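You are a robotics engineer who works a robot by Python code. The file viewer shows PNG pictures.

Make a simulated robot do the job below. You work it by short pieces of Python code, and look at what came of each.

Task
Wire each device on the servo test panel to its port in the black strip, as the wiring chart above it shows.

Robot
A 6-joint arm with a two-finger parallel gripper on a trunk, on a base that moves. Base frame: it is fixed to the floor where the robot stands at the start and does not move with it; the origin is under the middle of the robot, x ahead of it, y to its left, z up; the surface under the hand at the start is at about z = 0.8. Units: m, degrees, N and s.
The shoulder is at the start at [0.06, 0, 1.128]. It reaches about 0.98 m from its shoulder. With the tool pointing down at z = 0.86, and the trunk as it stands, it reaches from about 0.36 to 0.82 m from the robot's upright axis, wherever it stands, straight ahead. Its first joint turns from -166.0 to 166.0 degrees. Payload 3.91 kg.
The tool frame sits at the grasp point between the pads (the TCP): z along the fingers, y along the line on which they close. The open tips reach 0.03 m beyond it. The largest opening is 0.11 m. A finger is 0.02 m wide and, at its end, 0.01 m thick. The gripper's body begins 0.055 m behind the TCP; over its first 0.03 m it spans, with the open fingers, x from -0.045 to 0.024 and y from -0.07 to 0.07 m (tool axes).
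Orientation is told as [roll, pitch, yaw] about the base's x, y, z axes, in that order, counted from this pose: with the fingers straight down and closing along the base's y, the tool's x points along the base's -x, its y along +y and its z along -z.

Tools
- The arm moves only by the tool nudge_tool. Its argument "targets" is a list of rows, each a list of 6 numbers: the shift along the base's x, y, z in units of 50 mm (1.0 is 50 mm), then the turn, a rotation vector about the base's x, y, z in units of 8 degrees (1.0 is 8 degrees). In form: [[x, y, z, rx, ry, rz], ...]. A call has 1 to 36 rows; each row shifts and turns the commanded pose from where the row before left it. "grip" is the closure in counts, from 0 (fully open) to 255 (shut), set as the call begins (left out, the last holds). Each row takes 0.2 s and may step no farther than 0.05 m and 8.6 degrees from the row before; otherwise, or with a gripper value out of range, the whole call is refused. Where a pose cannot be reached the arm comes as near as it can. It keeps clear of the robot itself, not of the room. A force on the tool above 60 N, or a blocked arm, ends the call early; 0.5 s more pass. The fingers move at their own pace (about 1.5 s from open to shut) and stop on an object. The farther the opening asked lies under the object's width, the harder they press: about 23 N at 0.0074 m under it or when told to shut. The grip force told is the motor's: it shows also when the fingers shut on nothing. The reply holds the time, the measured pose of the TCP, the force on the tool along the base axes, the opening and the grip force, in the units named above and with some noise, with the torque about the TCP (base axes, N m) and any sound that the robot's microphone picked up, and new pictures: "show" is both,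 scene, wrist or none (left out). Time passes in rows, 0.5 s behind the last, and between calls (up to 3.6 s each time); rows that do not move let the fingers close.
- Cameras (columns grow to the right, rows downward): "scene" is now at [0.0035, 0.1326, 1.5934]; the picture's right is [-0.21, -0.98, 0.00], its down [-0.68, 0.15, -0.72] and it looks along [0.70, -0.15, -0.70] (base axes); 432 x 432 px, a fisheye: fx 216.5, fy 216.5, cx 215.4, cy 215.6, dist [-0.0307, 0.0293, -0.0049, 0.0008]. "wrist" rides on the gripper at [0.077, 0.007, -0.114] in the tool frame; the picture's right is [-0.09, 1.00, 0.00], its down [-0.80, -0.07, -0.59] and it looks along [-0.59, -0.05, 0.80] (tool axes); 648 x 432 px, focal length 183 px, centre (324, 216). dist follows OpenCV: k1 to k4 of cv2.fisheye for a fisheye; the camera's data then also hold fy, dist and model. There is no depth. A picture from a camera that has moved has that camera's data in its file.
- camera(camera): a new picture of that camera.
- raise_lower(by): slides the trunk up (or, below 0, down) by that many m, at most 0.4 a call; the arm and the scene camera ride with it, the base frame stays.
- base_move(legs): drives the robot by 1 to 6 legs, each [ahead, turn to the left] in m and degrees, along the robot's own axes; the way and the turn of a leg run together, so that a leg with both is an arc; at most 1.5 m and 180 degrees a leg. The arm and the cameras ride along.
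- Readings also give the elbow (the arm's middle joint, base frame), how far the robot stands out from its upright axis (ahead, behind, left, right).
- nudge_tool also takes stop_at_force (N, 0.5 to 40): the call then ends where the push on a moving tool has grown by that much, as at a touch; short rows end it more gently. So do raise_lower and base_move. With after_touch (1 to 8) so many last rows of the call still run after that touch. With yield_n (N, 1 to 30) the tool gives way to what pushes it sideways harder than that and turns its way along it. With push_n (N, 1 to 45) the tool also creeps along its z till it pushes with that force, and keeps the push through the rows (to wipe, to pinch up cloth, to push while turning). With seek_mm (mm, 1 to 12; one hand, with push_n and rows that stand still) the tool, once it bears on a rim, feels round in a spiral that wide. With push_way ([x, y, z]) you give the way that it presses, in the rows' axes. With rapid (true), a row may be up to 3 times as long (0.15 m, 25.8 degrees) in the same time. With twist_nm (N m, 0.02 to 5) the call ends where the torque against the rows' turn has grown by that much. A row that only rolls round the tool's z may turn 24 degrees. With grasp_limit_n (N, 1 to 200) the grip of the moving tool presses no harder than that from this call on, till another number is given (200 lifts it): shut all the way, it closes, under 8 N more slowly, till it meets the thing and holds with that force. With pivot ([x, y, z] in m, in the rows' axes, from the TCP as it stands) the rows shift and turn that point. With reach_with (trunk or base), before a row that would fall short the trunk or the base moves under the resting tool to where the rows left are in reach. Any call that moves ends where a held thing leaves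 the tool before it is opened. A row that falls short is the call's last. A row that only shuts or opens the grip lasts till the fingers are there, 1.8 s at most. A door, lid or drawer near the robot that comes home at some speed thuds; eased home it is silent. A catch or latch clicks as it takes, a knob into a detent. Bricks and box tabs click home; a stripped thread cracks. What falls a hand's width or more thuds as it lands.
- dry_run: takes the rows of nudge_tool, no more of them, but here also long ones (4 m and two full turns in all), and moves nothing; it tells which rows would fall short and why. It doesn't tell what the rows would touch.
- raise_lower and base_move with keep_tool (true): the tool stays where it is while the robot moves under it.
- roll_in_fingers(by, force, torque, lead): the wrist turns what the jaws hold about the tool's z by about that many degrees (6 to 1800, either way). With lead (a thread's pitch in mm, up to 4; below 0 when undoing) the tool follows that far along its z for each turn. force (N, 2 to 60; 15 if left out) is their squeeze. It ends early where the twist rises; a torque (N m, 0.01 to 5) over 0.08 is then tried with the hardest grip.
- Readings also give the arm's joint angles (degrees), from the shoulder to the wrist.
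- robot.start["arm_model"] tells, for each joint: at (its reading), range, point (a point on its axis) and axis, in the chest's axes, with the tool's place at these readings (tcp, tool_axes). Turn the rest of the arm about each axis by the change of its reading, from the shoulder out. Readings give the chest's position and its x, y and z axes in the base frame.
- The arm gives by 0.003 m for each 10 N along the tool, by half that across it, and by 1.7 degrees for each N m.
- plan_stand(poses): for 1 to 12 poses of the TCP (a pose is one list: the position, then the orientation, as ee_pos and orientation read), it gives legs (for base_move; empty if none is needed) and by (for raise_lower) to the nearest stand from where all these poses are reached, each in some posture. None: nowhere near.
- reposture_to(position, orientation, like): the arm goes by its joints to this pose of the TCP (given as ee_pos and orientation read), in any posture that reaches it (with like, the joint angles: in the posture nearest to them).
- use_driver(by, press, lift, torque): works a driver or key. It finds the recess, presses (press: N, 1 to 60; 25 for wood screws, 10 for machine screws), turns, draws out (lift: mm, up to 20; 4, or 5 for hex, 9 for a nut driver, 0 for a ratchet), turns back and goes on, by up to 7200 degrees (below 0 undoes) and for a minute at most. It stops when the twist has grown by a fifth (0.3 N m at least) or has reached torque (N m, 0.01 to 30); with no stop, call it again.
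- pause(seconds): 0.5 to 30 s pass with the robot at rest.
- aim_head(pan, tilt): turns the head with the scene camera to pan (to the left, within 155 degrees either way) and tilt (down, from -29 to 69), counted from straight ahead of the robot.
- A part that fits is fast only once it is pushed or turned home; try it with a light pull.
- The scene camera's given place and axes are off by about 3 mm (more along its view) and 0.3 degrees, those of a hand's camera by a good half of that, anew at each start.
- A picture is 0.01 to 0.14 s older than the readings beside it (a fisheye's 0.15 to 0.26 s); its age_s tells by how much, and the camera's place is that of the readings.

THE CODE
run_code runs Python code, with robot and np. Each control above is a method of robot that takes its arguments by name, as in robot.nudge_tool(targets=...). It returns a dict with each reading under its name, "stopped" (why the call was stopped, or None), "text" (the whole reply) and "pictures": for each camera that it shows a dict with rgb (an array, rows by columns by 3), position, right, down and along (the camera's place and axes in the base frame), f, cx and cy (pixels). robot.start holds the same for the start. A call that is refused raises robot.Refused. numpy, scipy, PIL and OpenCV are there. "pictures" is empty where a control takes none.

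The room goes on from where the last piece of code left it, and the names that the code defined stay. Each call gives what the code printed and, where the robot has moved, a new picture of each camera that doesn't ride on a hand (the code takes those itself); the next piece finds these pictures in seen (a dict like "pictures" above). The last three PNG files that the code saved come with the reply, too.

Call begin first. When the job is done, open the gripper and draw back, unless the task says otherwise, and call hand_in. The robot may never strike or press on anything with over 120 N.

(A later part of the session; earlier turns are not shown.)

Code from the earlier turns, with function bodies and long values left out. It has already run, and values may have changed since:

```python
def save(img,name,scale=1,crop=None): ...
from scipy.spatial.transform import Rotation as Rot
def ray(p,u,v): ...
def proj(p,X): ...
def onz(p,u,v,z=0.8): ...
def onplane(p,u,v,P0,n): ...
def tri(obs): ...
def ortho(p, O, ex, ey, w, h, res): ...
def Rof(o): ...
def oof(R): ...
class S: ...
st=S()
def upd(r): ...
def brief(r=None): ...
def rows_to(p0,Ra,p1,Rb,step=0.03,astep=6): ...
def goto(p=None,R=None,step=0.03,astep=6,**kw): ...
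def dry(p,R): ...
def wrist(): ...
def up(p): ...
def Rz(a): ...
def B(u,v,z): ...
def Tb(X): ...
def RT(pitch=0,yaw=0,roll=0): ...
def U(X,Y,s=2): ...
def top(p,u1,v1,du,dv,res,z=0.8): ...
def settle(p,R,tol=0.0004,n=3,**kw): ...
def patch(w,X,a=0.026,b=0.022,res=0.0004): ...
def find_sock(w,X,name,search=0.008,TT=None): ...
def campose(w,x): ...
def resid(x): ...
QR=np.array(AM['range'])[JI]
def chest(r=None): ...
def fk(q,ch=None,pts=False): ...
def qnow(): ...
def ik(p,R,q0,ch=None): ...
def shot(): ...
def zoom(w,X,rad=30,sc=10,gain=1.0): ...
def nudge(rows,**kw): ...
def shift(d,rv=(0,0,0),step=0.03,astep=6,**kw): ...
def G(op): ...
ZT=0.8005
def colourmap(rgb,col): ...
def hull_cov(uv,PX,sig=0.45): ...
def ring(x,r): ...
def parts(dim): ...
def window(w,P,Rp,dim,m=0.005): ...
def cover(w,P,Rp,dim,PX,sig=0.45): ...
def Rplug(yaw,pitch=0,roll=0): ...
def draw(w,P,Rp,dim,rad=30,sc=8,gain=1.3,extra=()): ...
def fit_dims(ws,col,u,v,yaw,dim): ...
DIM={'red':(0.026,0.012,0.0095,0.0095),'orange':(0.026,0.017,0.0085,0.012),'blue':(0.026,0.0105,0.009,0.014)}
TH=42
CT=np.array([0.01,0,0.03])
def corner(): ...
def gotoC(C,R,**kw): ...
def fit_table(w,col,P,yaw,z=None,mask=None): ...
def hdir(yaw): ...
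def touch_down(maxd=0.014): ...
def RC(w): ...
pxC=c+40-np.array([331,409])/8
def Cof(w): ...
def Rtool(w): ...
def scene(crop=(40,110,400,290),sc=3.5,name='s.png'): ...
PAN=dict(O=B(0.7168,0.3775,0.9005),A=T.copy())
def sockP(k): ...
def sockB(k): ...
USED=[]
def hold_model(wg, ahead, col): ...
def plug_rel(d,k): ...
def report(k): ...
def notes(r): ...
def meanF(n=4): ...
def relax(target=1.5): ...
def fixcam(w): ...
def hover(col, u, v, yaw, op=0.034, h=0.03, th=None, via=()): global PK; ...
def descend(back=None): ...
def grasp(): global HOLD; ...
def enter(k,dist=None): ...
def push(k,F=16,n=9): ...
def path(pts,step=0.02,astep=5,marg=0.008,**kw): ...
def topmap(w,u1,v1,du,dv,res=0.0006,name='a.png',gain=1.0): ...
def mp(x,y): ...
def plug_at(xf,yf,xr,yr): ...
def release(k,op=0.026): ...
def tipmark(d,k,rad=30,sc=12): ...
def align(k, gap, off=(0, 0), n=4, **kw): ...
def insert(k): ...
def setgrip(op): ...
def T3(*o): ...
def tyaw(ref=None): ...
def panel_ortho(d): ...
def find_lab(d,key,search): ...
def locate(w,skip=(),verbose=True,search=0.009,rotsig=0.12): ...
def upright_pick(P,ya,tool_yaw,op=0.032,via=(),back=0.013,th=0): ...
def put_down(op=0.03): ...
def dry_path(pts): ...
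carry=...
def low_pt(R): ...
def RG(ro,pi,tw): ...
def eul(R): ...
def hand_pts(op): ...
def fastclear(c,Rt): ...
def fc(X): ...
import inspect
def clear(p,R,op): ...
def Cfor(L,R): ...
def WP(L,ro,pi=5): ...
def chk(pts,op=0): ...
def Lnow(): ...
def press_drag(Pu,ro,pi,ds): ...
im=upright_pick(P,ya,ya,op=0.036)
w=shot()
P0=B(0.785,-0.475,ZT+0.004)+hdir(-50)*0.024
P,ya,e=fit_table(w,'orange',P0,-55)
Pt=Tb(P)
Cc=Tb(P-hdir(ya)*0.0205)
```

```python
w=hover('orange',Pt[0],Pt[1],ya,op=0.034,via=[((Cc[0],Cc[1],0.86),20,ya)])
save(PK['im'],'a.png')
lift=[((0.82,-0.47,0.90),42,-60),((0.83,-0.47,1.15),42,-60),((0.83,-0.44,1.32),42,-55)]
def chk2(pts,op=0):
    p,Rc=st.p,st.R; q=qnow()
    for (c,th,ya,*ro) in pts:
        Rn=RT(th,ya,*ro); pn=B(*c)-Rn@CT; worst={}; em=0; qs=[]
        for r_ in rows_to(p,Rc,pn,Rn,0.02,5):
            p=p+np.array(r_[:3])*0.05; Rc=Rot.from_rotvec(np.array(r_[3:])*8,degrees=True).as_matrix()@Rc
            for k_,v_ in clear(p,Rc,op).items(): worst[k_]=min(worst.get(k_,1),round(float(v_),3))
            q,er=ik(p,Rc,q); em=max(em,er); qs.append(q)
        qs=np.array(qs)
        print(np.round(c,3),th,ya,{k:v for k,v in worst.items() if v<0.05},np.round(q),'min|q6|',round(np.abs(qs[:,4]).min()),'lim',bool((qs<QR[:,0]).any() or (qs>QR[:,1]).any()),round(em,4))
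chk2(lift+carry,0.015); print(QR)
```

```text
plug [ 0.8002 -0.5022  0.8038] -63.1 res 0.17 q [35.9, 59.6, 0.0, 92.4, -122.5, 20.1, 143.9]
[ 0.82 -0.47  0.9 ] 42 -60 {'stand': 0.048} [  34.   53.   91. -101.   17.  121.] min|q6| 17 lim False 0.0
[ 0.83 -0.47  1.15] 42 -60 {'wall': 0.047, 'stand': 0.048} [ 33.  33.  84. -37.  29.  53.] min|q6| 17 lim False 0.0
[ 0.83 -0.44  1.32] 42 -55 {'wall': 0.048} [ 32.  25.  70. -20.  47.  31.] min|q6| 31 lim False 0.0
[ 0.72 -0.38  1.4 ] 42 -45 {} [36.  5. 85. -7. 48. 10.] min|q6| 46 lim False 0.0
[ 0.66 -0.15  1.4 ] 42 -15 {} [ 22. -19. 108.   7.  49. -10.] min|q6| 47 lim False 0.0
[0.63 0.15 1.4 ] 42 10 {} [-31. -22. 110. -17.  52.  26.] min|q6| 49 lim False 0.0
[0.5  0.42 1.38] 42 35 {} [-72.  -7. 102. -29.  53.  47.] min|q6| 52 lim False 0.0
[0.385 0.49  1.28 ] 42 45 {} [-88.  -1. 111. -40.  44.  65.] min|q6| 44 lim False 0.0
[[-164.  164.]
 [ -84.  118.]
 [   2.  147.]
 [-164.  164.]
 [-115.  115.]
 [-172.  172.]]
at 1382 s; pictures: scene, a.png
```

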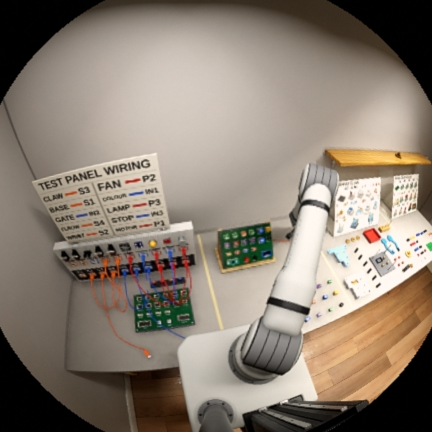

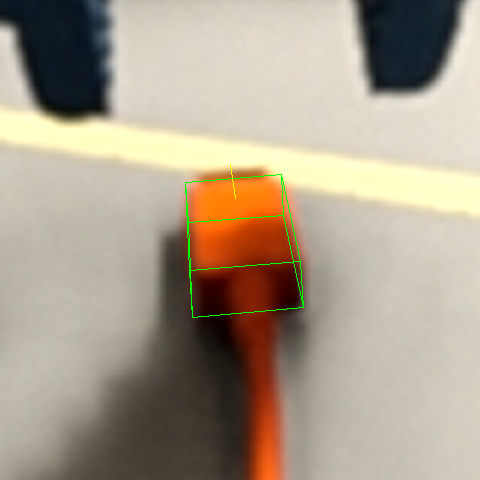

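```python
w=descend(0.0205); im=grasp(); save(im,'a.png'); save(PK['im2'],'b.png')
```

```text
touch z 0.8 rel mm [19.4 -0.5  3.3] yaw 1.7 res 0.202
t 1390.1 pos [0.6474, -0.6494, 0.849] ori [0.1, -42.1, -77.1] F [-0.3, -0.2, 0.5] T [-0.02, -0.01, -0.02] open 0.0148 gf 23.1 stop None
at 1390 s; pictures: scene, a.png, b.png
```

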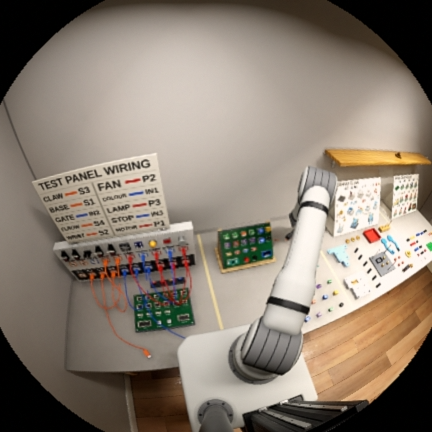

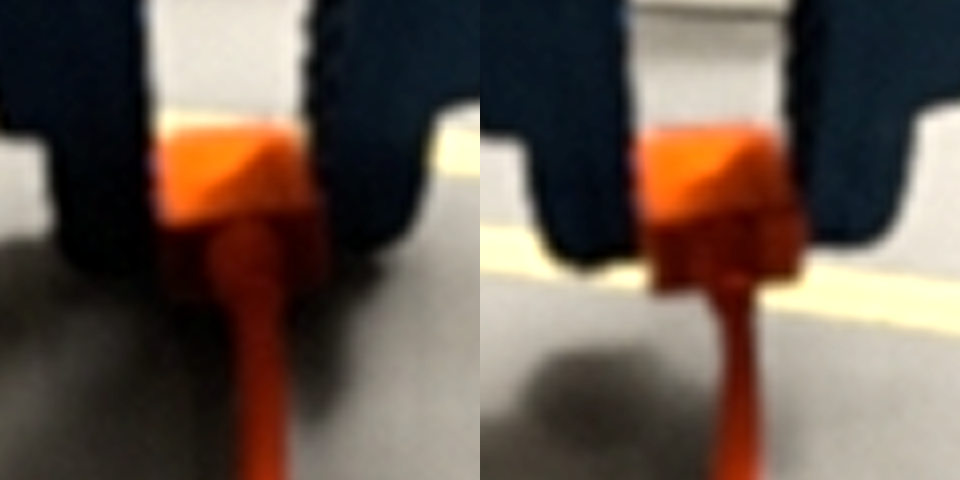

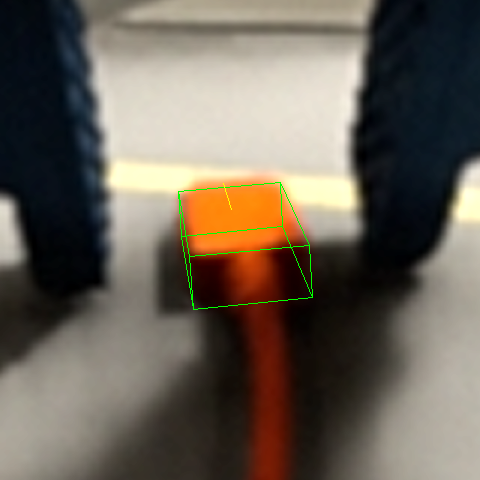

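```python
path(lift[:2],step=0.012,astep=3); brief()
w=shot(); z1=zoom(w,pxC+[0,3],30,8,1.6); save(w['rgb'],'w.png',2)
path(lift[2:],step=0.012,astep=3); brief()
w=shot(); save(np.hstack([z1,zoom(w,pxC+[0,3],30,8,1.6)]),'a.png'); save(w['rgb'],'w2.png',2)
```

```text
t 1396.4 pos [0.6871, -0.6434, 1.1779] ori [0.0, -42.1, -74.2] F [0.6, -0.8, 0.2] T [-0.01, -0.03, -0.01] open 0.0148 gf 23.0 stop None
t 1400.5 pos [0.6946, -0.6143, 1.3507] ori [0.0, -41.9, -68.9] F [-0.5, -0.9, 0.3] T [0.02, -0.03, -0.01] open 0.0148 gf 22.9 stop None
at 1402 s; pictures: scene, w.png, a.png, w2.png
```

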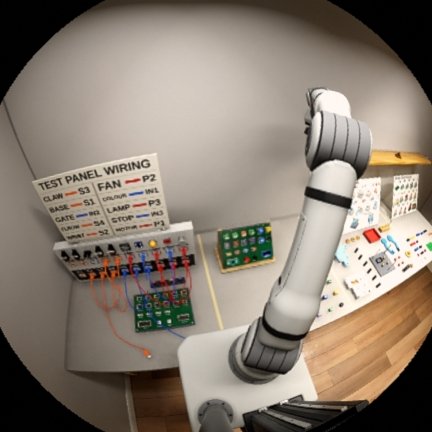

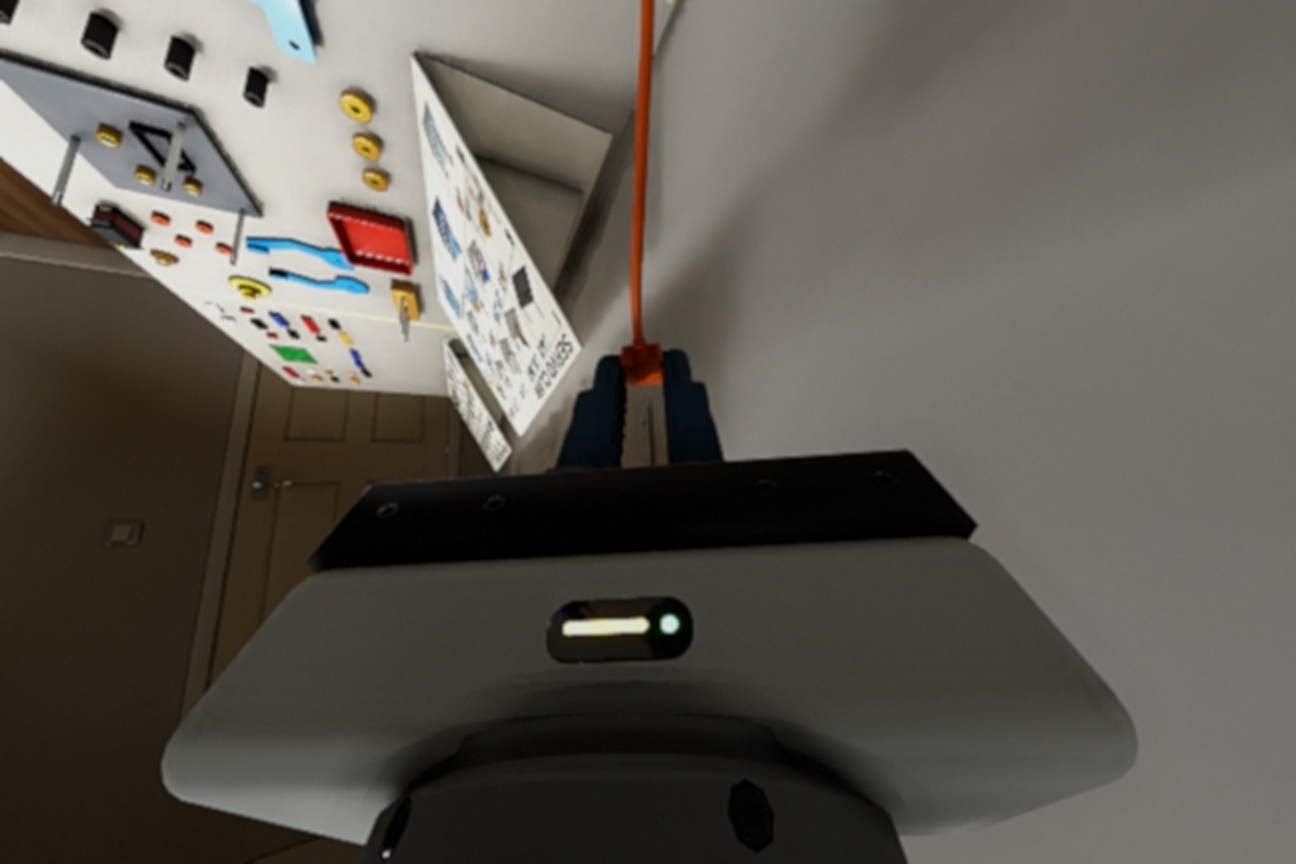

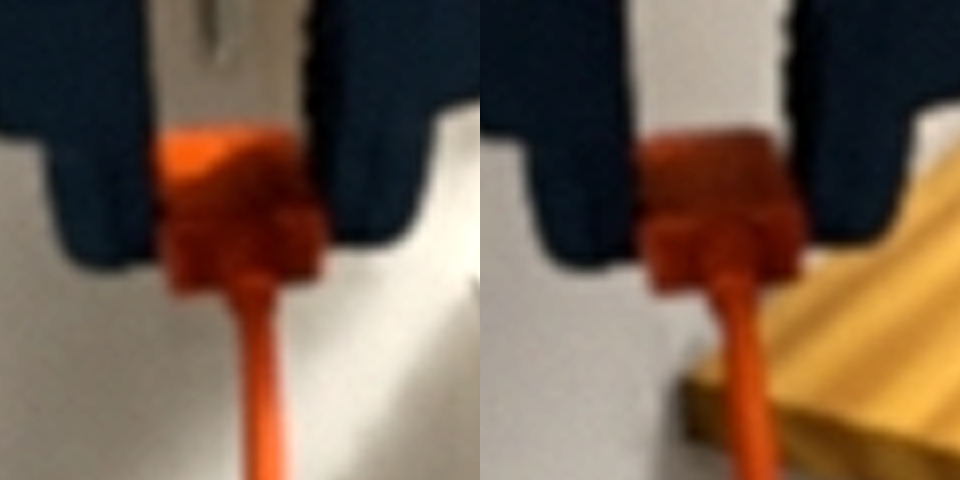

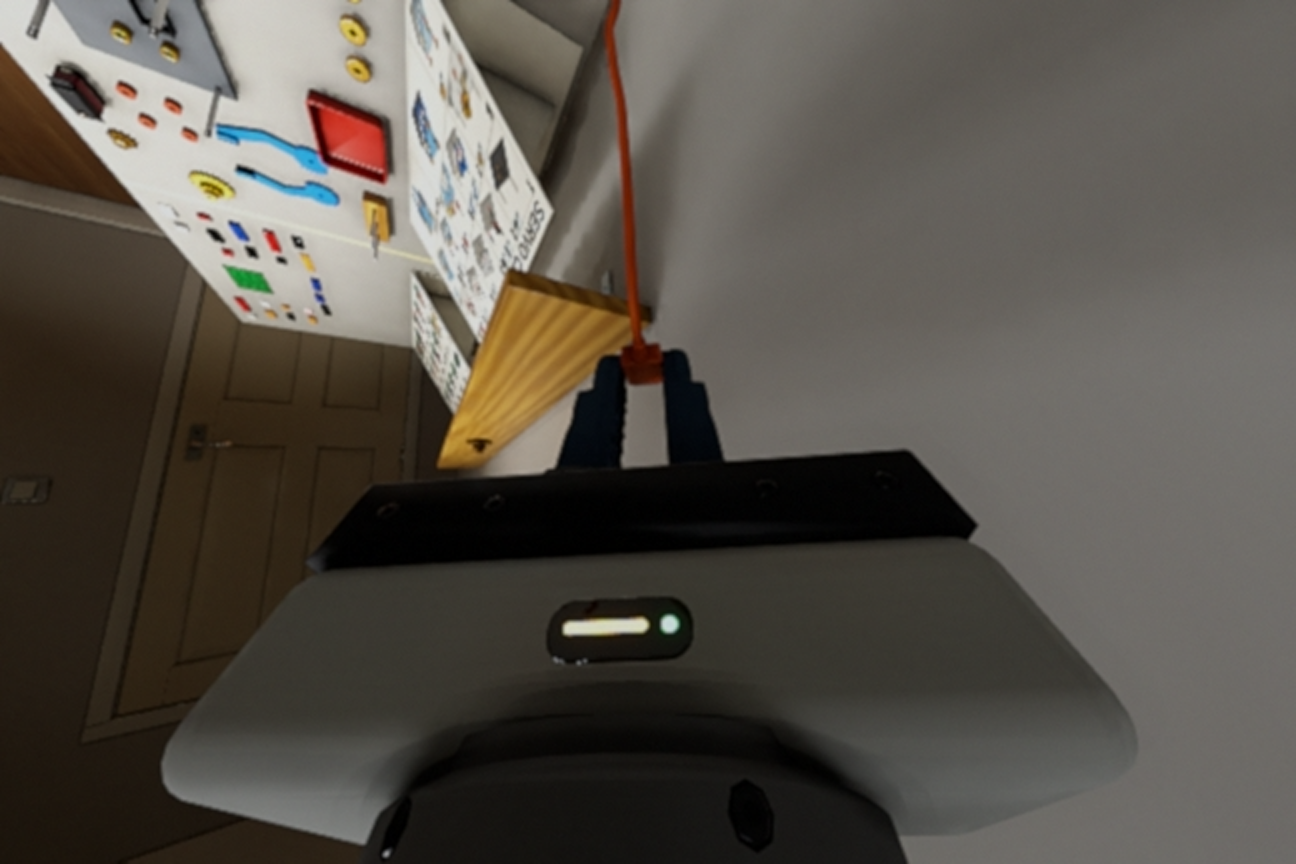

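```python
path(carry[:3],step=0.015,astep=3); scene((0,60,330,380),3,'s1.png')
path(carry[3:],step=0.012,astep=3); brief()
robot.pause(seconds=2.0)
w=shot(); save(up(w),'w.png',2); scene((20,150,260,400),4,'s.png')
```

```text
t 1427.0 pos [0.4799, 0.3726, 1.3094] ori [0.0, -42.3, 30.9] F [0.2, -0.2, -0.5] T [0.0, -0.03, 0.0] open 0.0148 gf 22.7 stop None
at 1431 s; pictures: scene, s1.png, w.png, s.png
```

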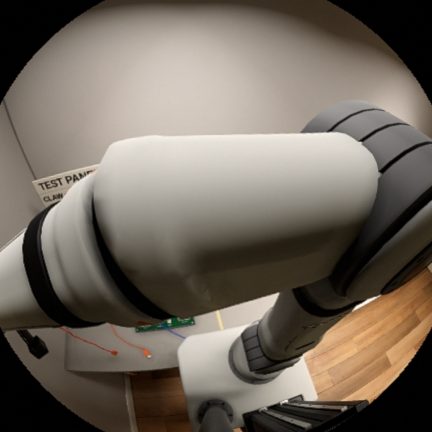

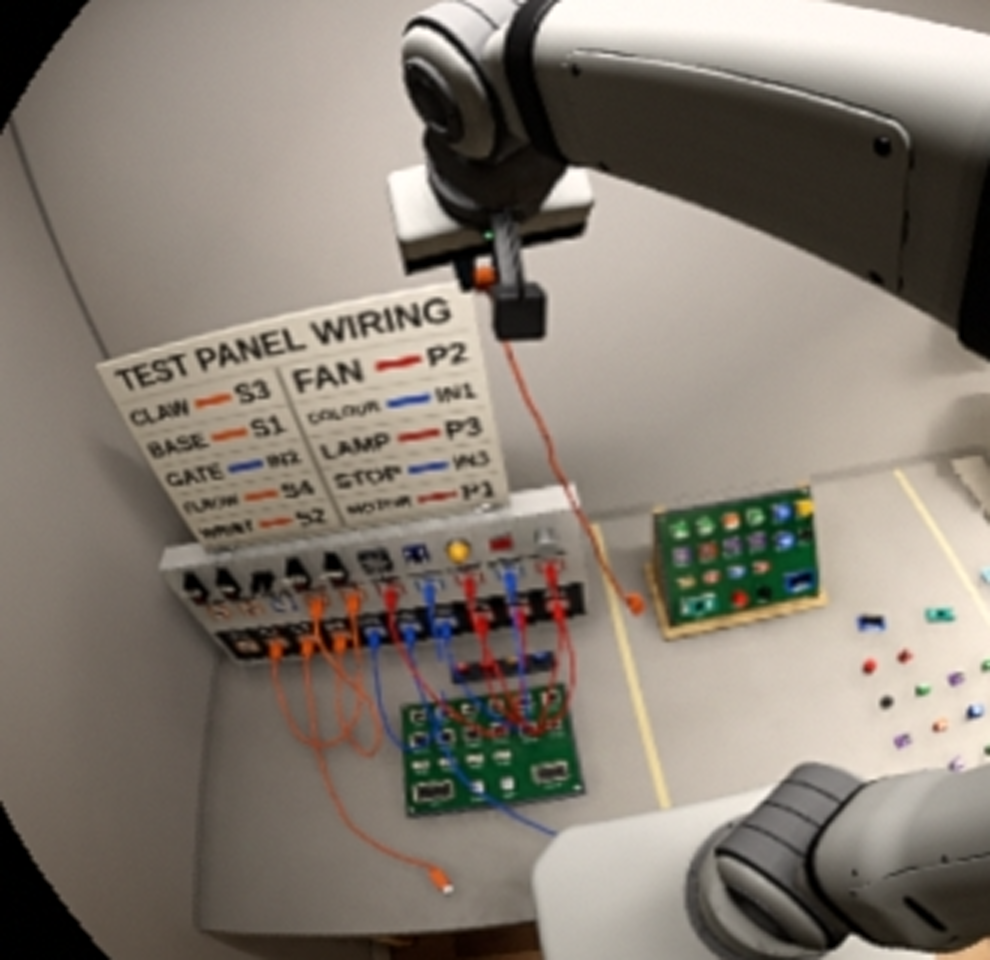

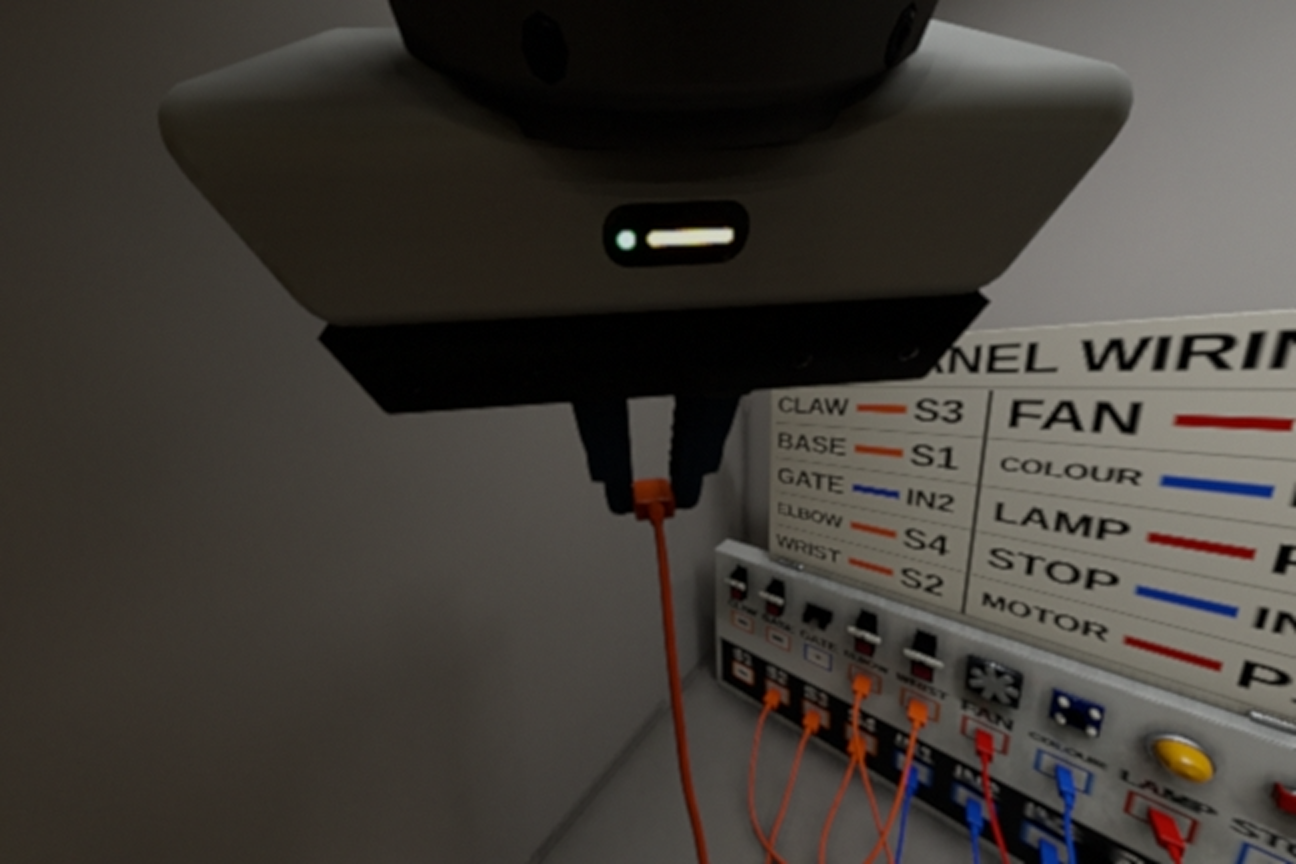

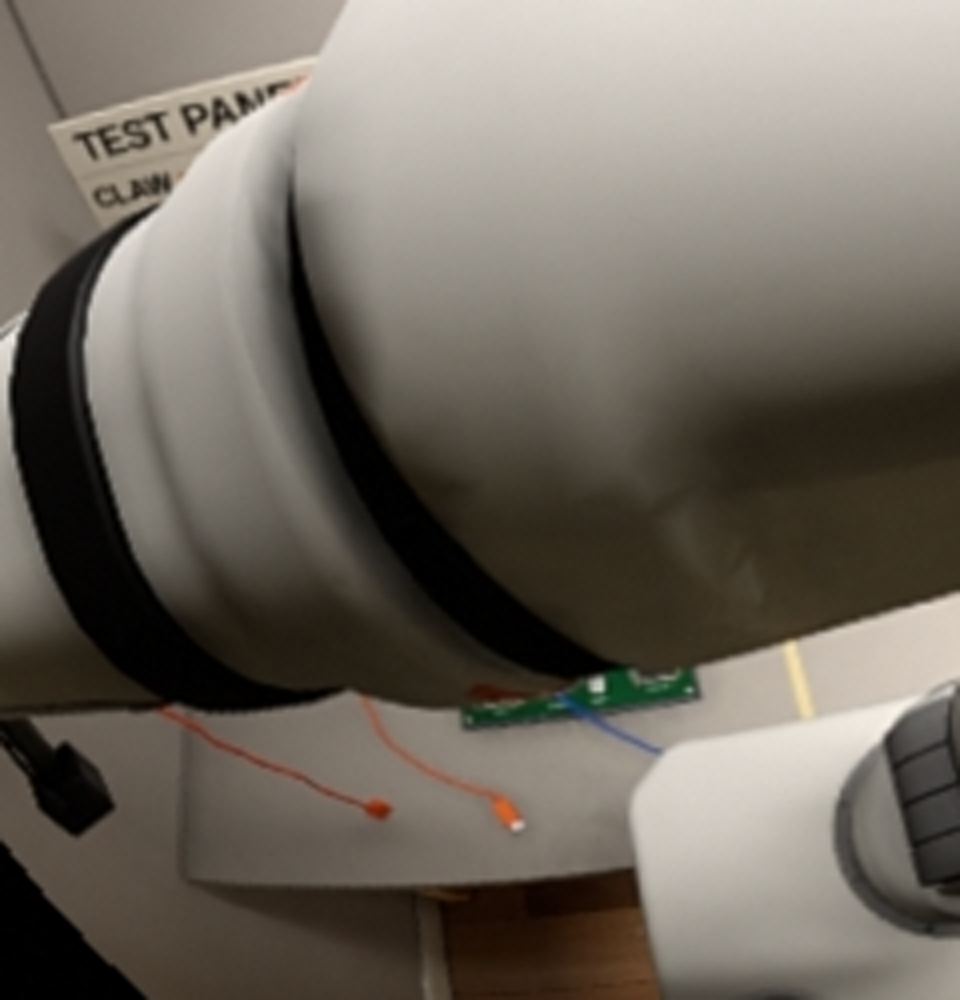

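```python
lay=[((0.385,0.49,1.23),42,45),((0.44,0.54,1.19),42,45),((0.52,0.60,1.13),42,35),((0.60,0.62,1.02),42,20)]
k='S1'; kv=Tb(sockB(k)); print(kv, USED)
chk2(lay+[((0.625,0.60,0.92),42,0),((0.65,kv[1],kv[2]-0.002),42,0)],0.015)
path(lay[:2],step=0.008,astep=3); scene((20,250,220,400),5,'s1.png')
path(lay[2:],step=0.01,astep=3); scene((20,200,220,400),5,'s.png')
w=shot(); save(up(w),'w.png',2)
```

```text
[0.7259 0.6226 0.8527] ['P3', 'P2', 'P1', 'MOTOR', 'IN3', 'STOP', 'LAMP', 'S4', 'IN2', 'IN1', 'COLOUR', 'FAN', 'S3', 'ELBOW', 'S2', 'WRIST']
[0.385 0.49  1.23 ] 42 45 {} [-88.   1. 117. -46.  38.  73.] min|q6| 38 lim False 0.0
[0.44 0.54 1.19] 42 45 {} [-81.  11. 112. -49.  31.  72.] min|q6| 31 lim False 0.0
[0.52 0.6  1.13] 42 35 {} [-76.  26.  99. -54.  32.  81.] min|q6| 31 lim False 0.0
[0.6  0.62 1.02] 42 20 {'wall': 0.034} [-72.  43.  88. -61.  36.  98.] min|q6| 32 lim False 0.0
[0.625 0.6   0.92 ] 42 0 {'wall': 0.035} [-71.  57.  79. -60.  46. 115.] min|q6| 38 lim False 0.0
[0.65  0.623 0.851] 42 0 {'wall': 0.021} [-70.  68.  68. -61.  46. 114.] min|q6| 46 lim False 0.0
at 1442 s; pictures: scene, s1.png, s.png, w.png
```

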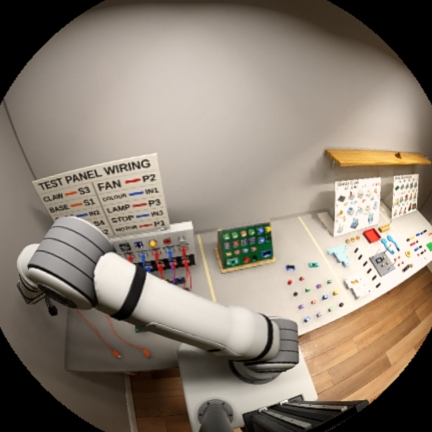

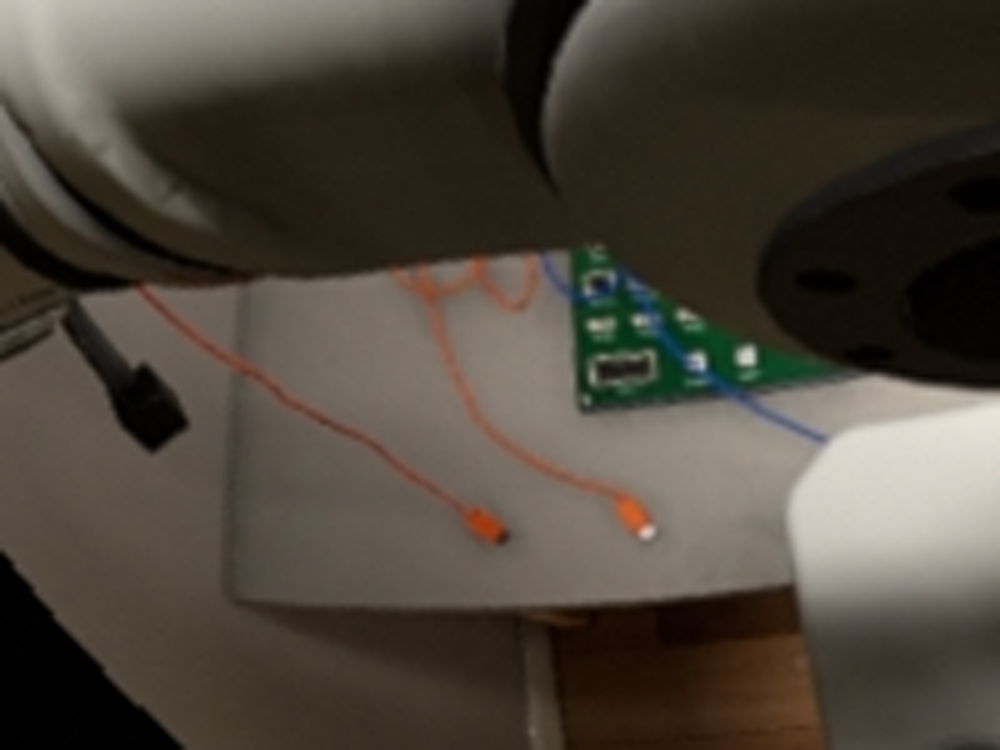

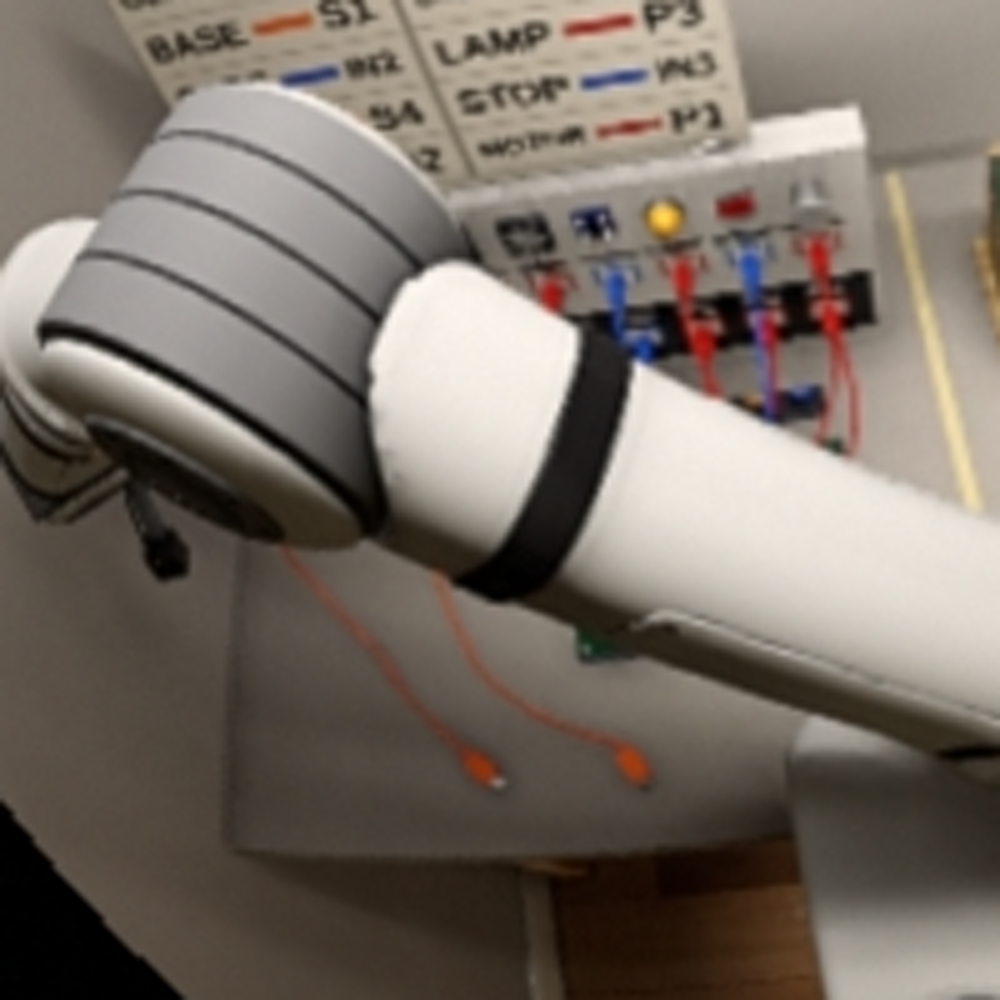

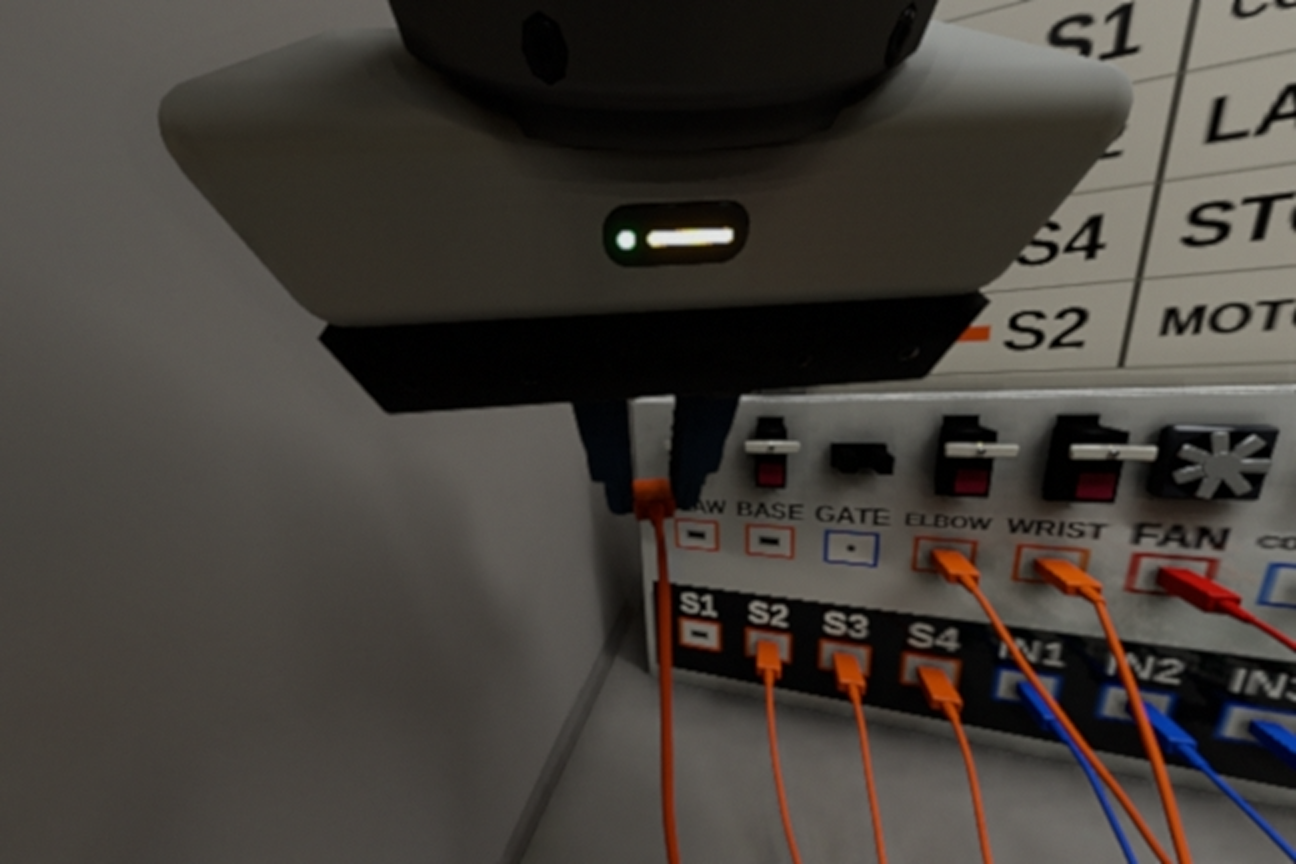

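```python
path([((0.625,0.615,0.92),42,0),((0.65,kv[1],kv[2]-0.002),42,0)],step=0.01,astep=3)
print([np.round(Tb(x),3) for x in fk(qnow(),pts=True)[2][2:]])
d=align(k,0.003,(0.0003,0.0001))
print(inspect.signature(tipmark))
w=shot(); d=locate(w,skip=USED+[k]); save(tipmark(d,k),'a.png') if False else None
save(up(w),'w.png',2); save(zoom(w,pxC,50,8,1.6),'a.png'); print(plug_rel(d,k)[:2])
```

```text
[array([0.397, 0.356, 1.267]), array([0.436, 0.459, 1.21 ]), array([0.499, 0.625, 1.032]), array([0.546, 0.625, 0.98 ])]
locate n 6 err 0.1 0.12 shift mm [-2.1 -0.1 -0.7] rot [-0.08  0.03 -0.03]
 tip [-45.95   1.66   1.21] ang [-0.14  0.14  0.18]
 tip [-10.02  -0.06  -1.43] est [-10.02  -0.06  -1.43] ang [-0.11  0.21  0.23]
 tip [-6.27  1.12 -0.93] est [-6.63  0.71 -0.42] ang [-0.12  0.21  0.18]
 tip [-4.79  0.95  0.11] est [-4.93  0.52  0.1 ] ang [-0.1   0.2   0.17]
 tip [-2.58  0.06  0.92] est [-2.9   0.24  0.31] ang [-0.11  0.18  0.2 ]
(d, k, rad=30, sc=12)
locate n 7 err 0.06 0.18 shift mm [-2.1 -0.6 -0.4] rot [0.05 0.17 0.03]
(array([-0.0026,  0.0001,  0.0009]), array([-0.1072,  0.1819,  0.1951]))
at 1453 s; pictures: scene, w.png, a.png
```

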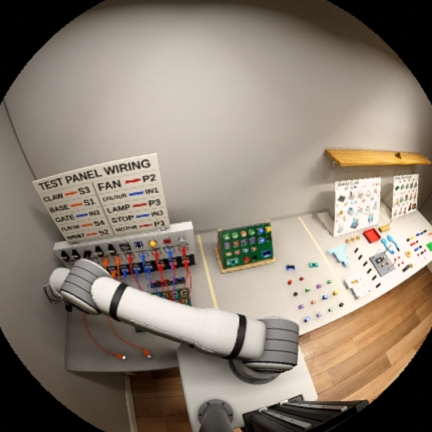

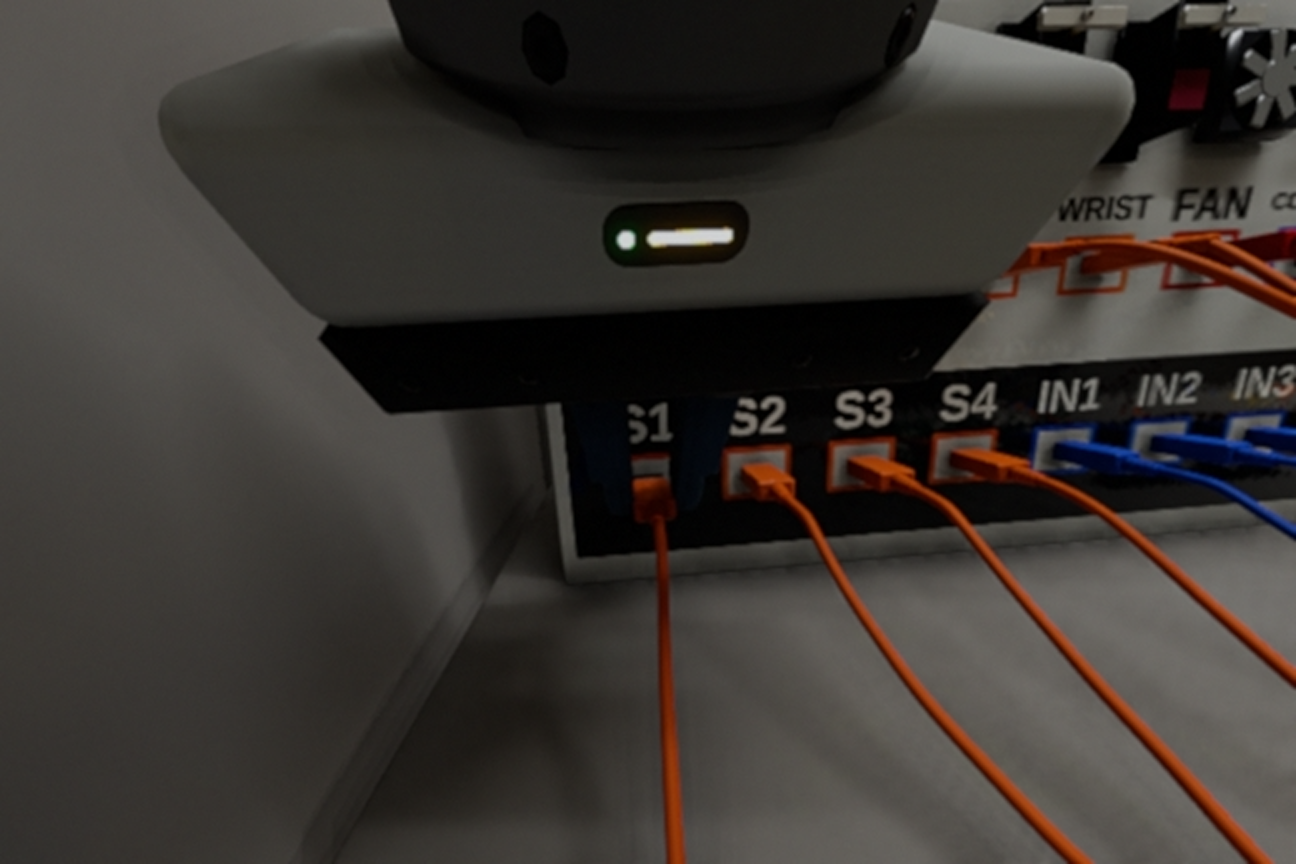

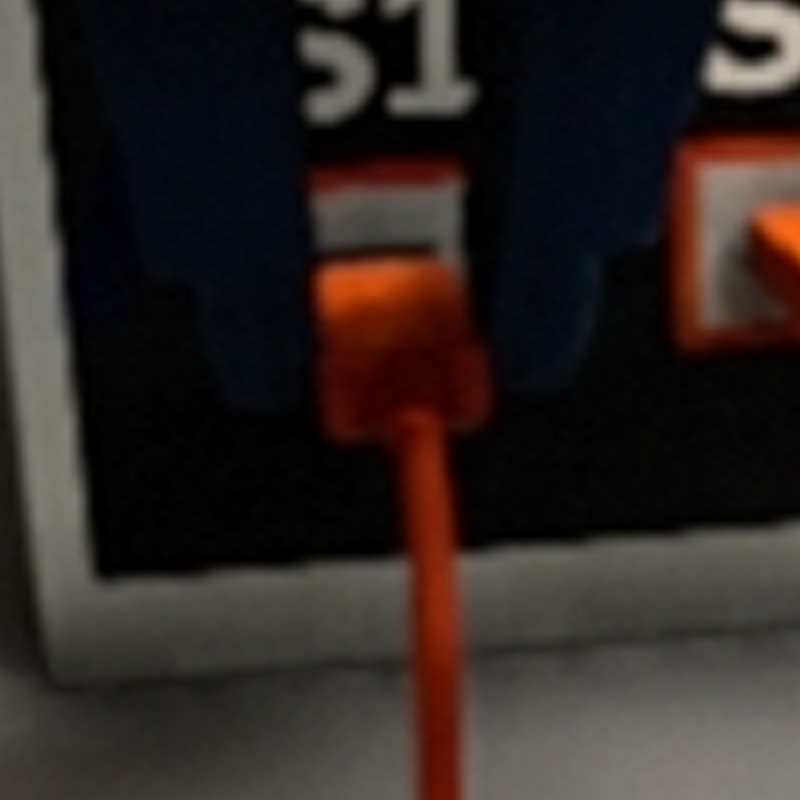

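```python
ok,w=insert(k); print(ok); save(up(w),'w.png',2); save(zoom(w,pxC,50,8,1.6),'a.png'); brief()
```

```text
["stopped in row 12: the force on the tool changed by as much as was asked; the commanded pose now lies on the row's line, as far along as the tool got"] F [-0.6  1.3 -2.2]
 tip [ 3.26 -0.21  0.61] ang [-0.01  0.3   0.6 ] F [-0.3  2.2 -2.2] open 0.0148
False
t 1456.1 pos [0.8175, 0.4381, 0.8796] ori [-0.2, -41.8, -13.5] F [0.4, 1.3, -2.4] T [0.07, 0.08, 0.08] open 0.0148 gf 23.3 stop None
at 1456 s; pictures: scene, w.png, a.png
```

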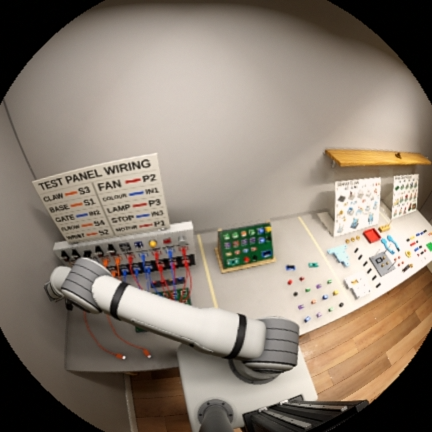

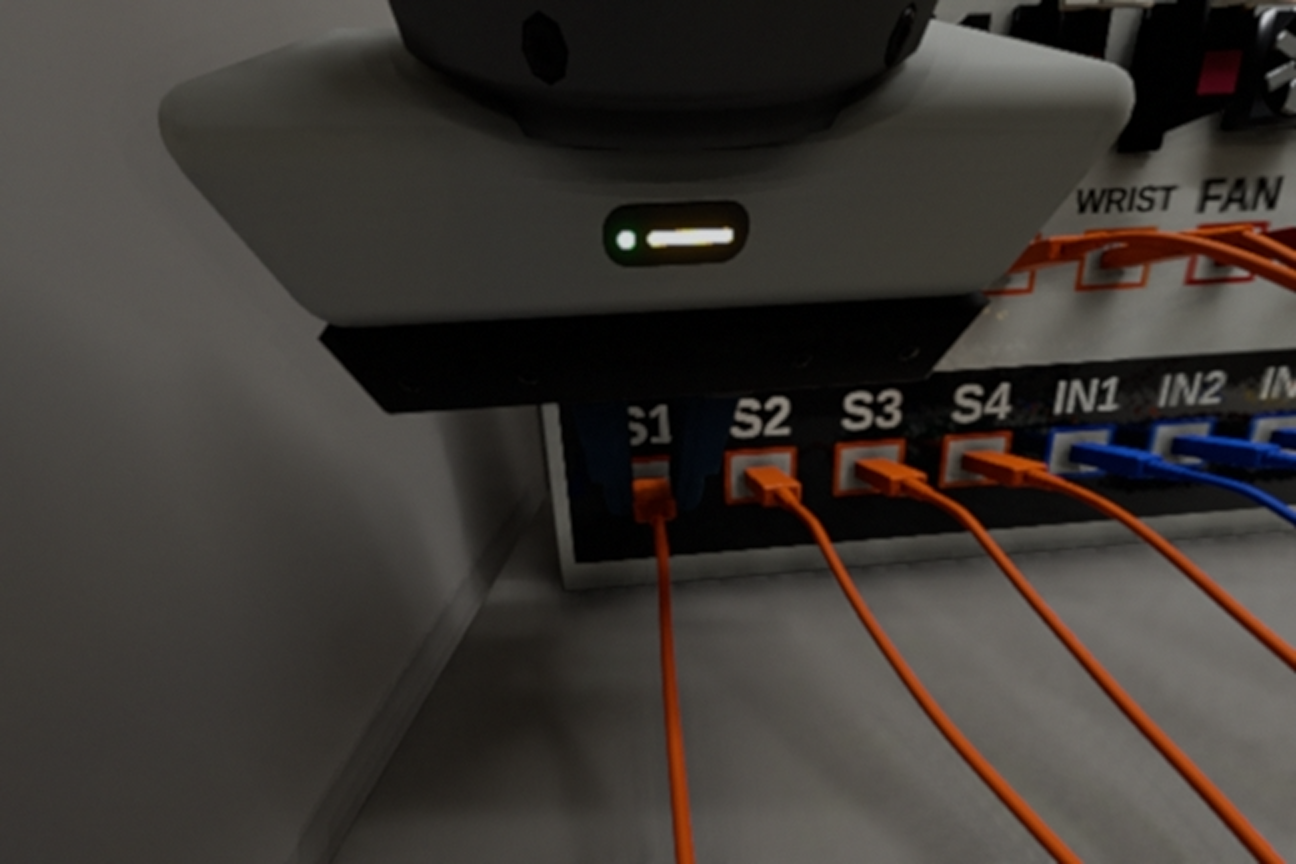

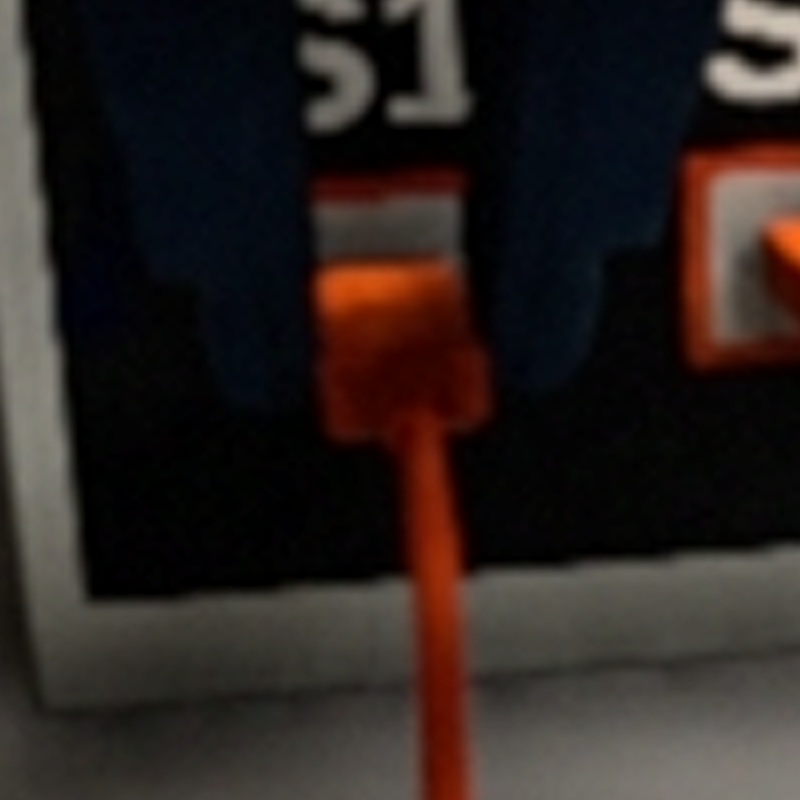

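```python
shift(PAN['A']@np.array([0,0.0002,-0.0004]))
w=shot(); d=locate(w,skip=USED+[k]); print(plug_rel(d,k)[:2], st.r['mean force'])
```

```text
locate n 7 err 0.05 0.23 shift mm [-2.2  0.1 -0.5] rot [-0.12  0.12 -0.01]
(array([ 0.0032, -0.0002,  0.0006]), array([-0.105 ,  0.3183,  0.4187])) [-0.44, 0.05, -1.94]
at 1457 s; pictures: scene
```

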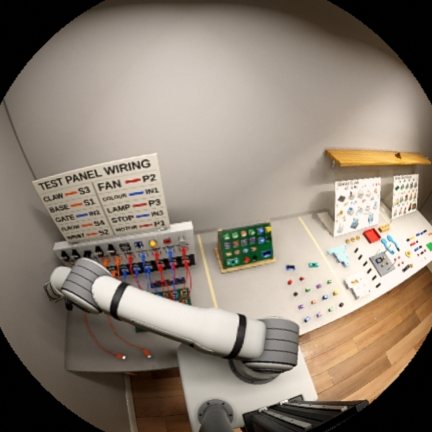

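```python
shift(PAN['A']@np.array([0,0,-0.0004]))
d,t=enter(k,0.007); save(zoom(d,pxC,50,8,1.6),'a.png')
```

```text
["stopped in row 8: the force on the tool changed by as much as was asked; the commanded pose now lies on the row's line, as far along as the tool got"] F [ 0.2  0.6 -0.6]
 tip [ 4.49 -0.01  0.63] ang [-0.12  0.24  0.42] F [-0.3 -0.2 -0.6] open 0.0148
at 1460 s; pictures: scene, a.png
```

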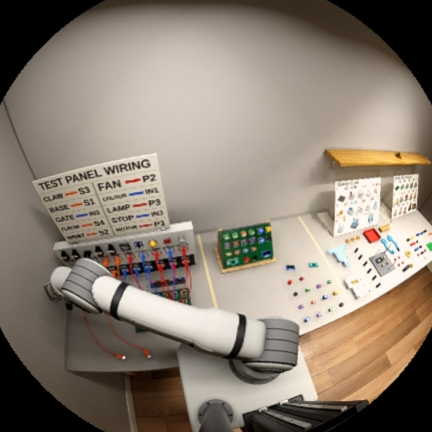

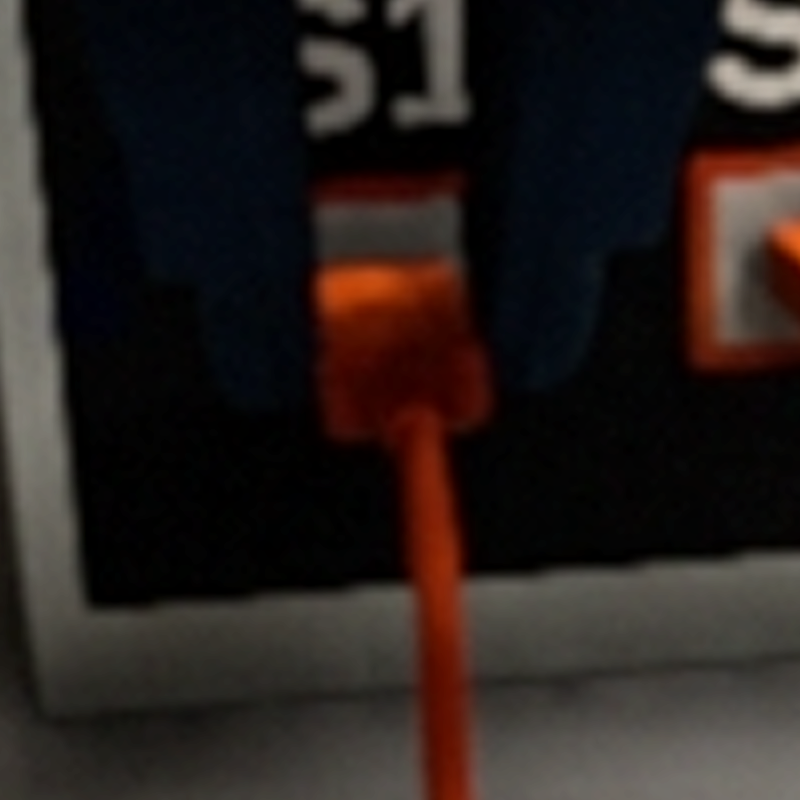

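```python
d,t,sn=push(k)
d,t2,sn2=push(k,17,5)
print(sn,sn2,'C to panel',np.round((Cof(d)-sockB(k))@PAN['A']*1000,1))
if sn or sn2:
    w=release(k); save(up(w),'w.png',2); save(zoom(w,sockB(k),50,8,1.6),'a.png')
else: save(zoom(d,pxC,50,8,1.6),'a.png')
```

```text
['heard: snap'] F [-16.7  -2.   -2.5]
 tip [10.    0.32  0.49] ang [-0.18  1.05  0.44] F [-17.   -1.1  -2.5] open 0.0148
[] F [-16.2  -1.2  -3. ]
 tip [10.01  0.33  0.49] ang [-0.17  1.05  0.45] F [-16.5  -1.   -2.6] open 0.0148
True False C to panel [-21.4   0.1  -2. ]
 tip [9.84 0.41 0.62] ang [ 0.04 -0.22  0.37] F [ 2.5 -0.8  1.1] open 0.0148
[] F [ 0.2  0.6 -1. ]
at 1475 s; pictures: scene, w.png, a.png
```

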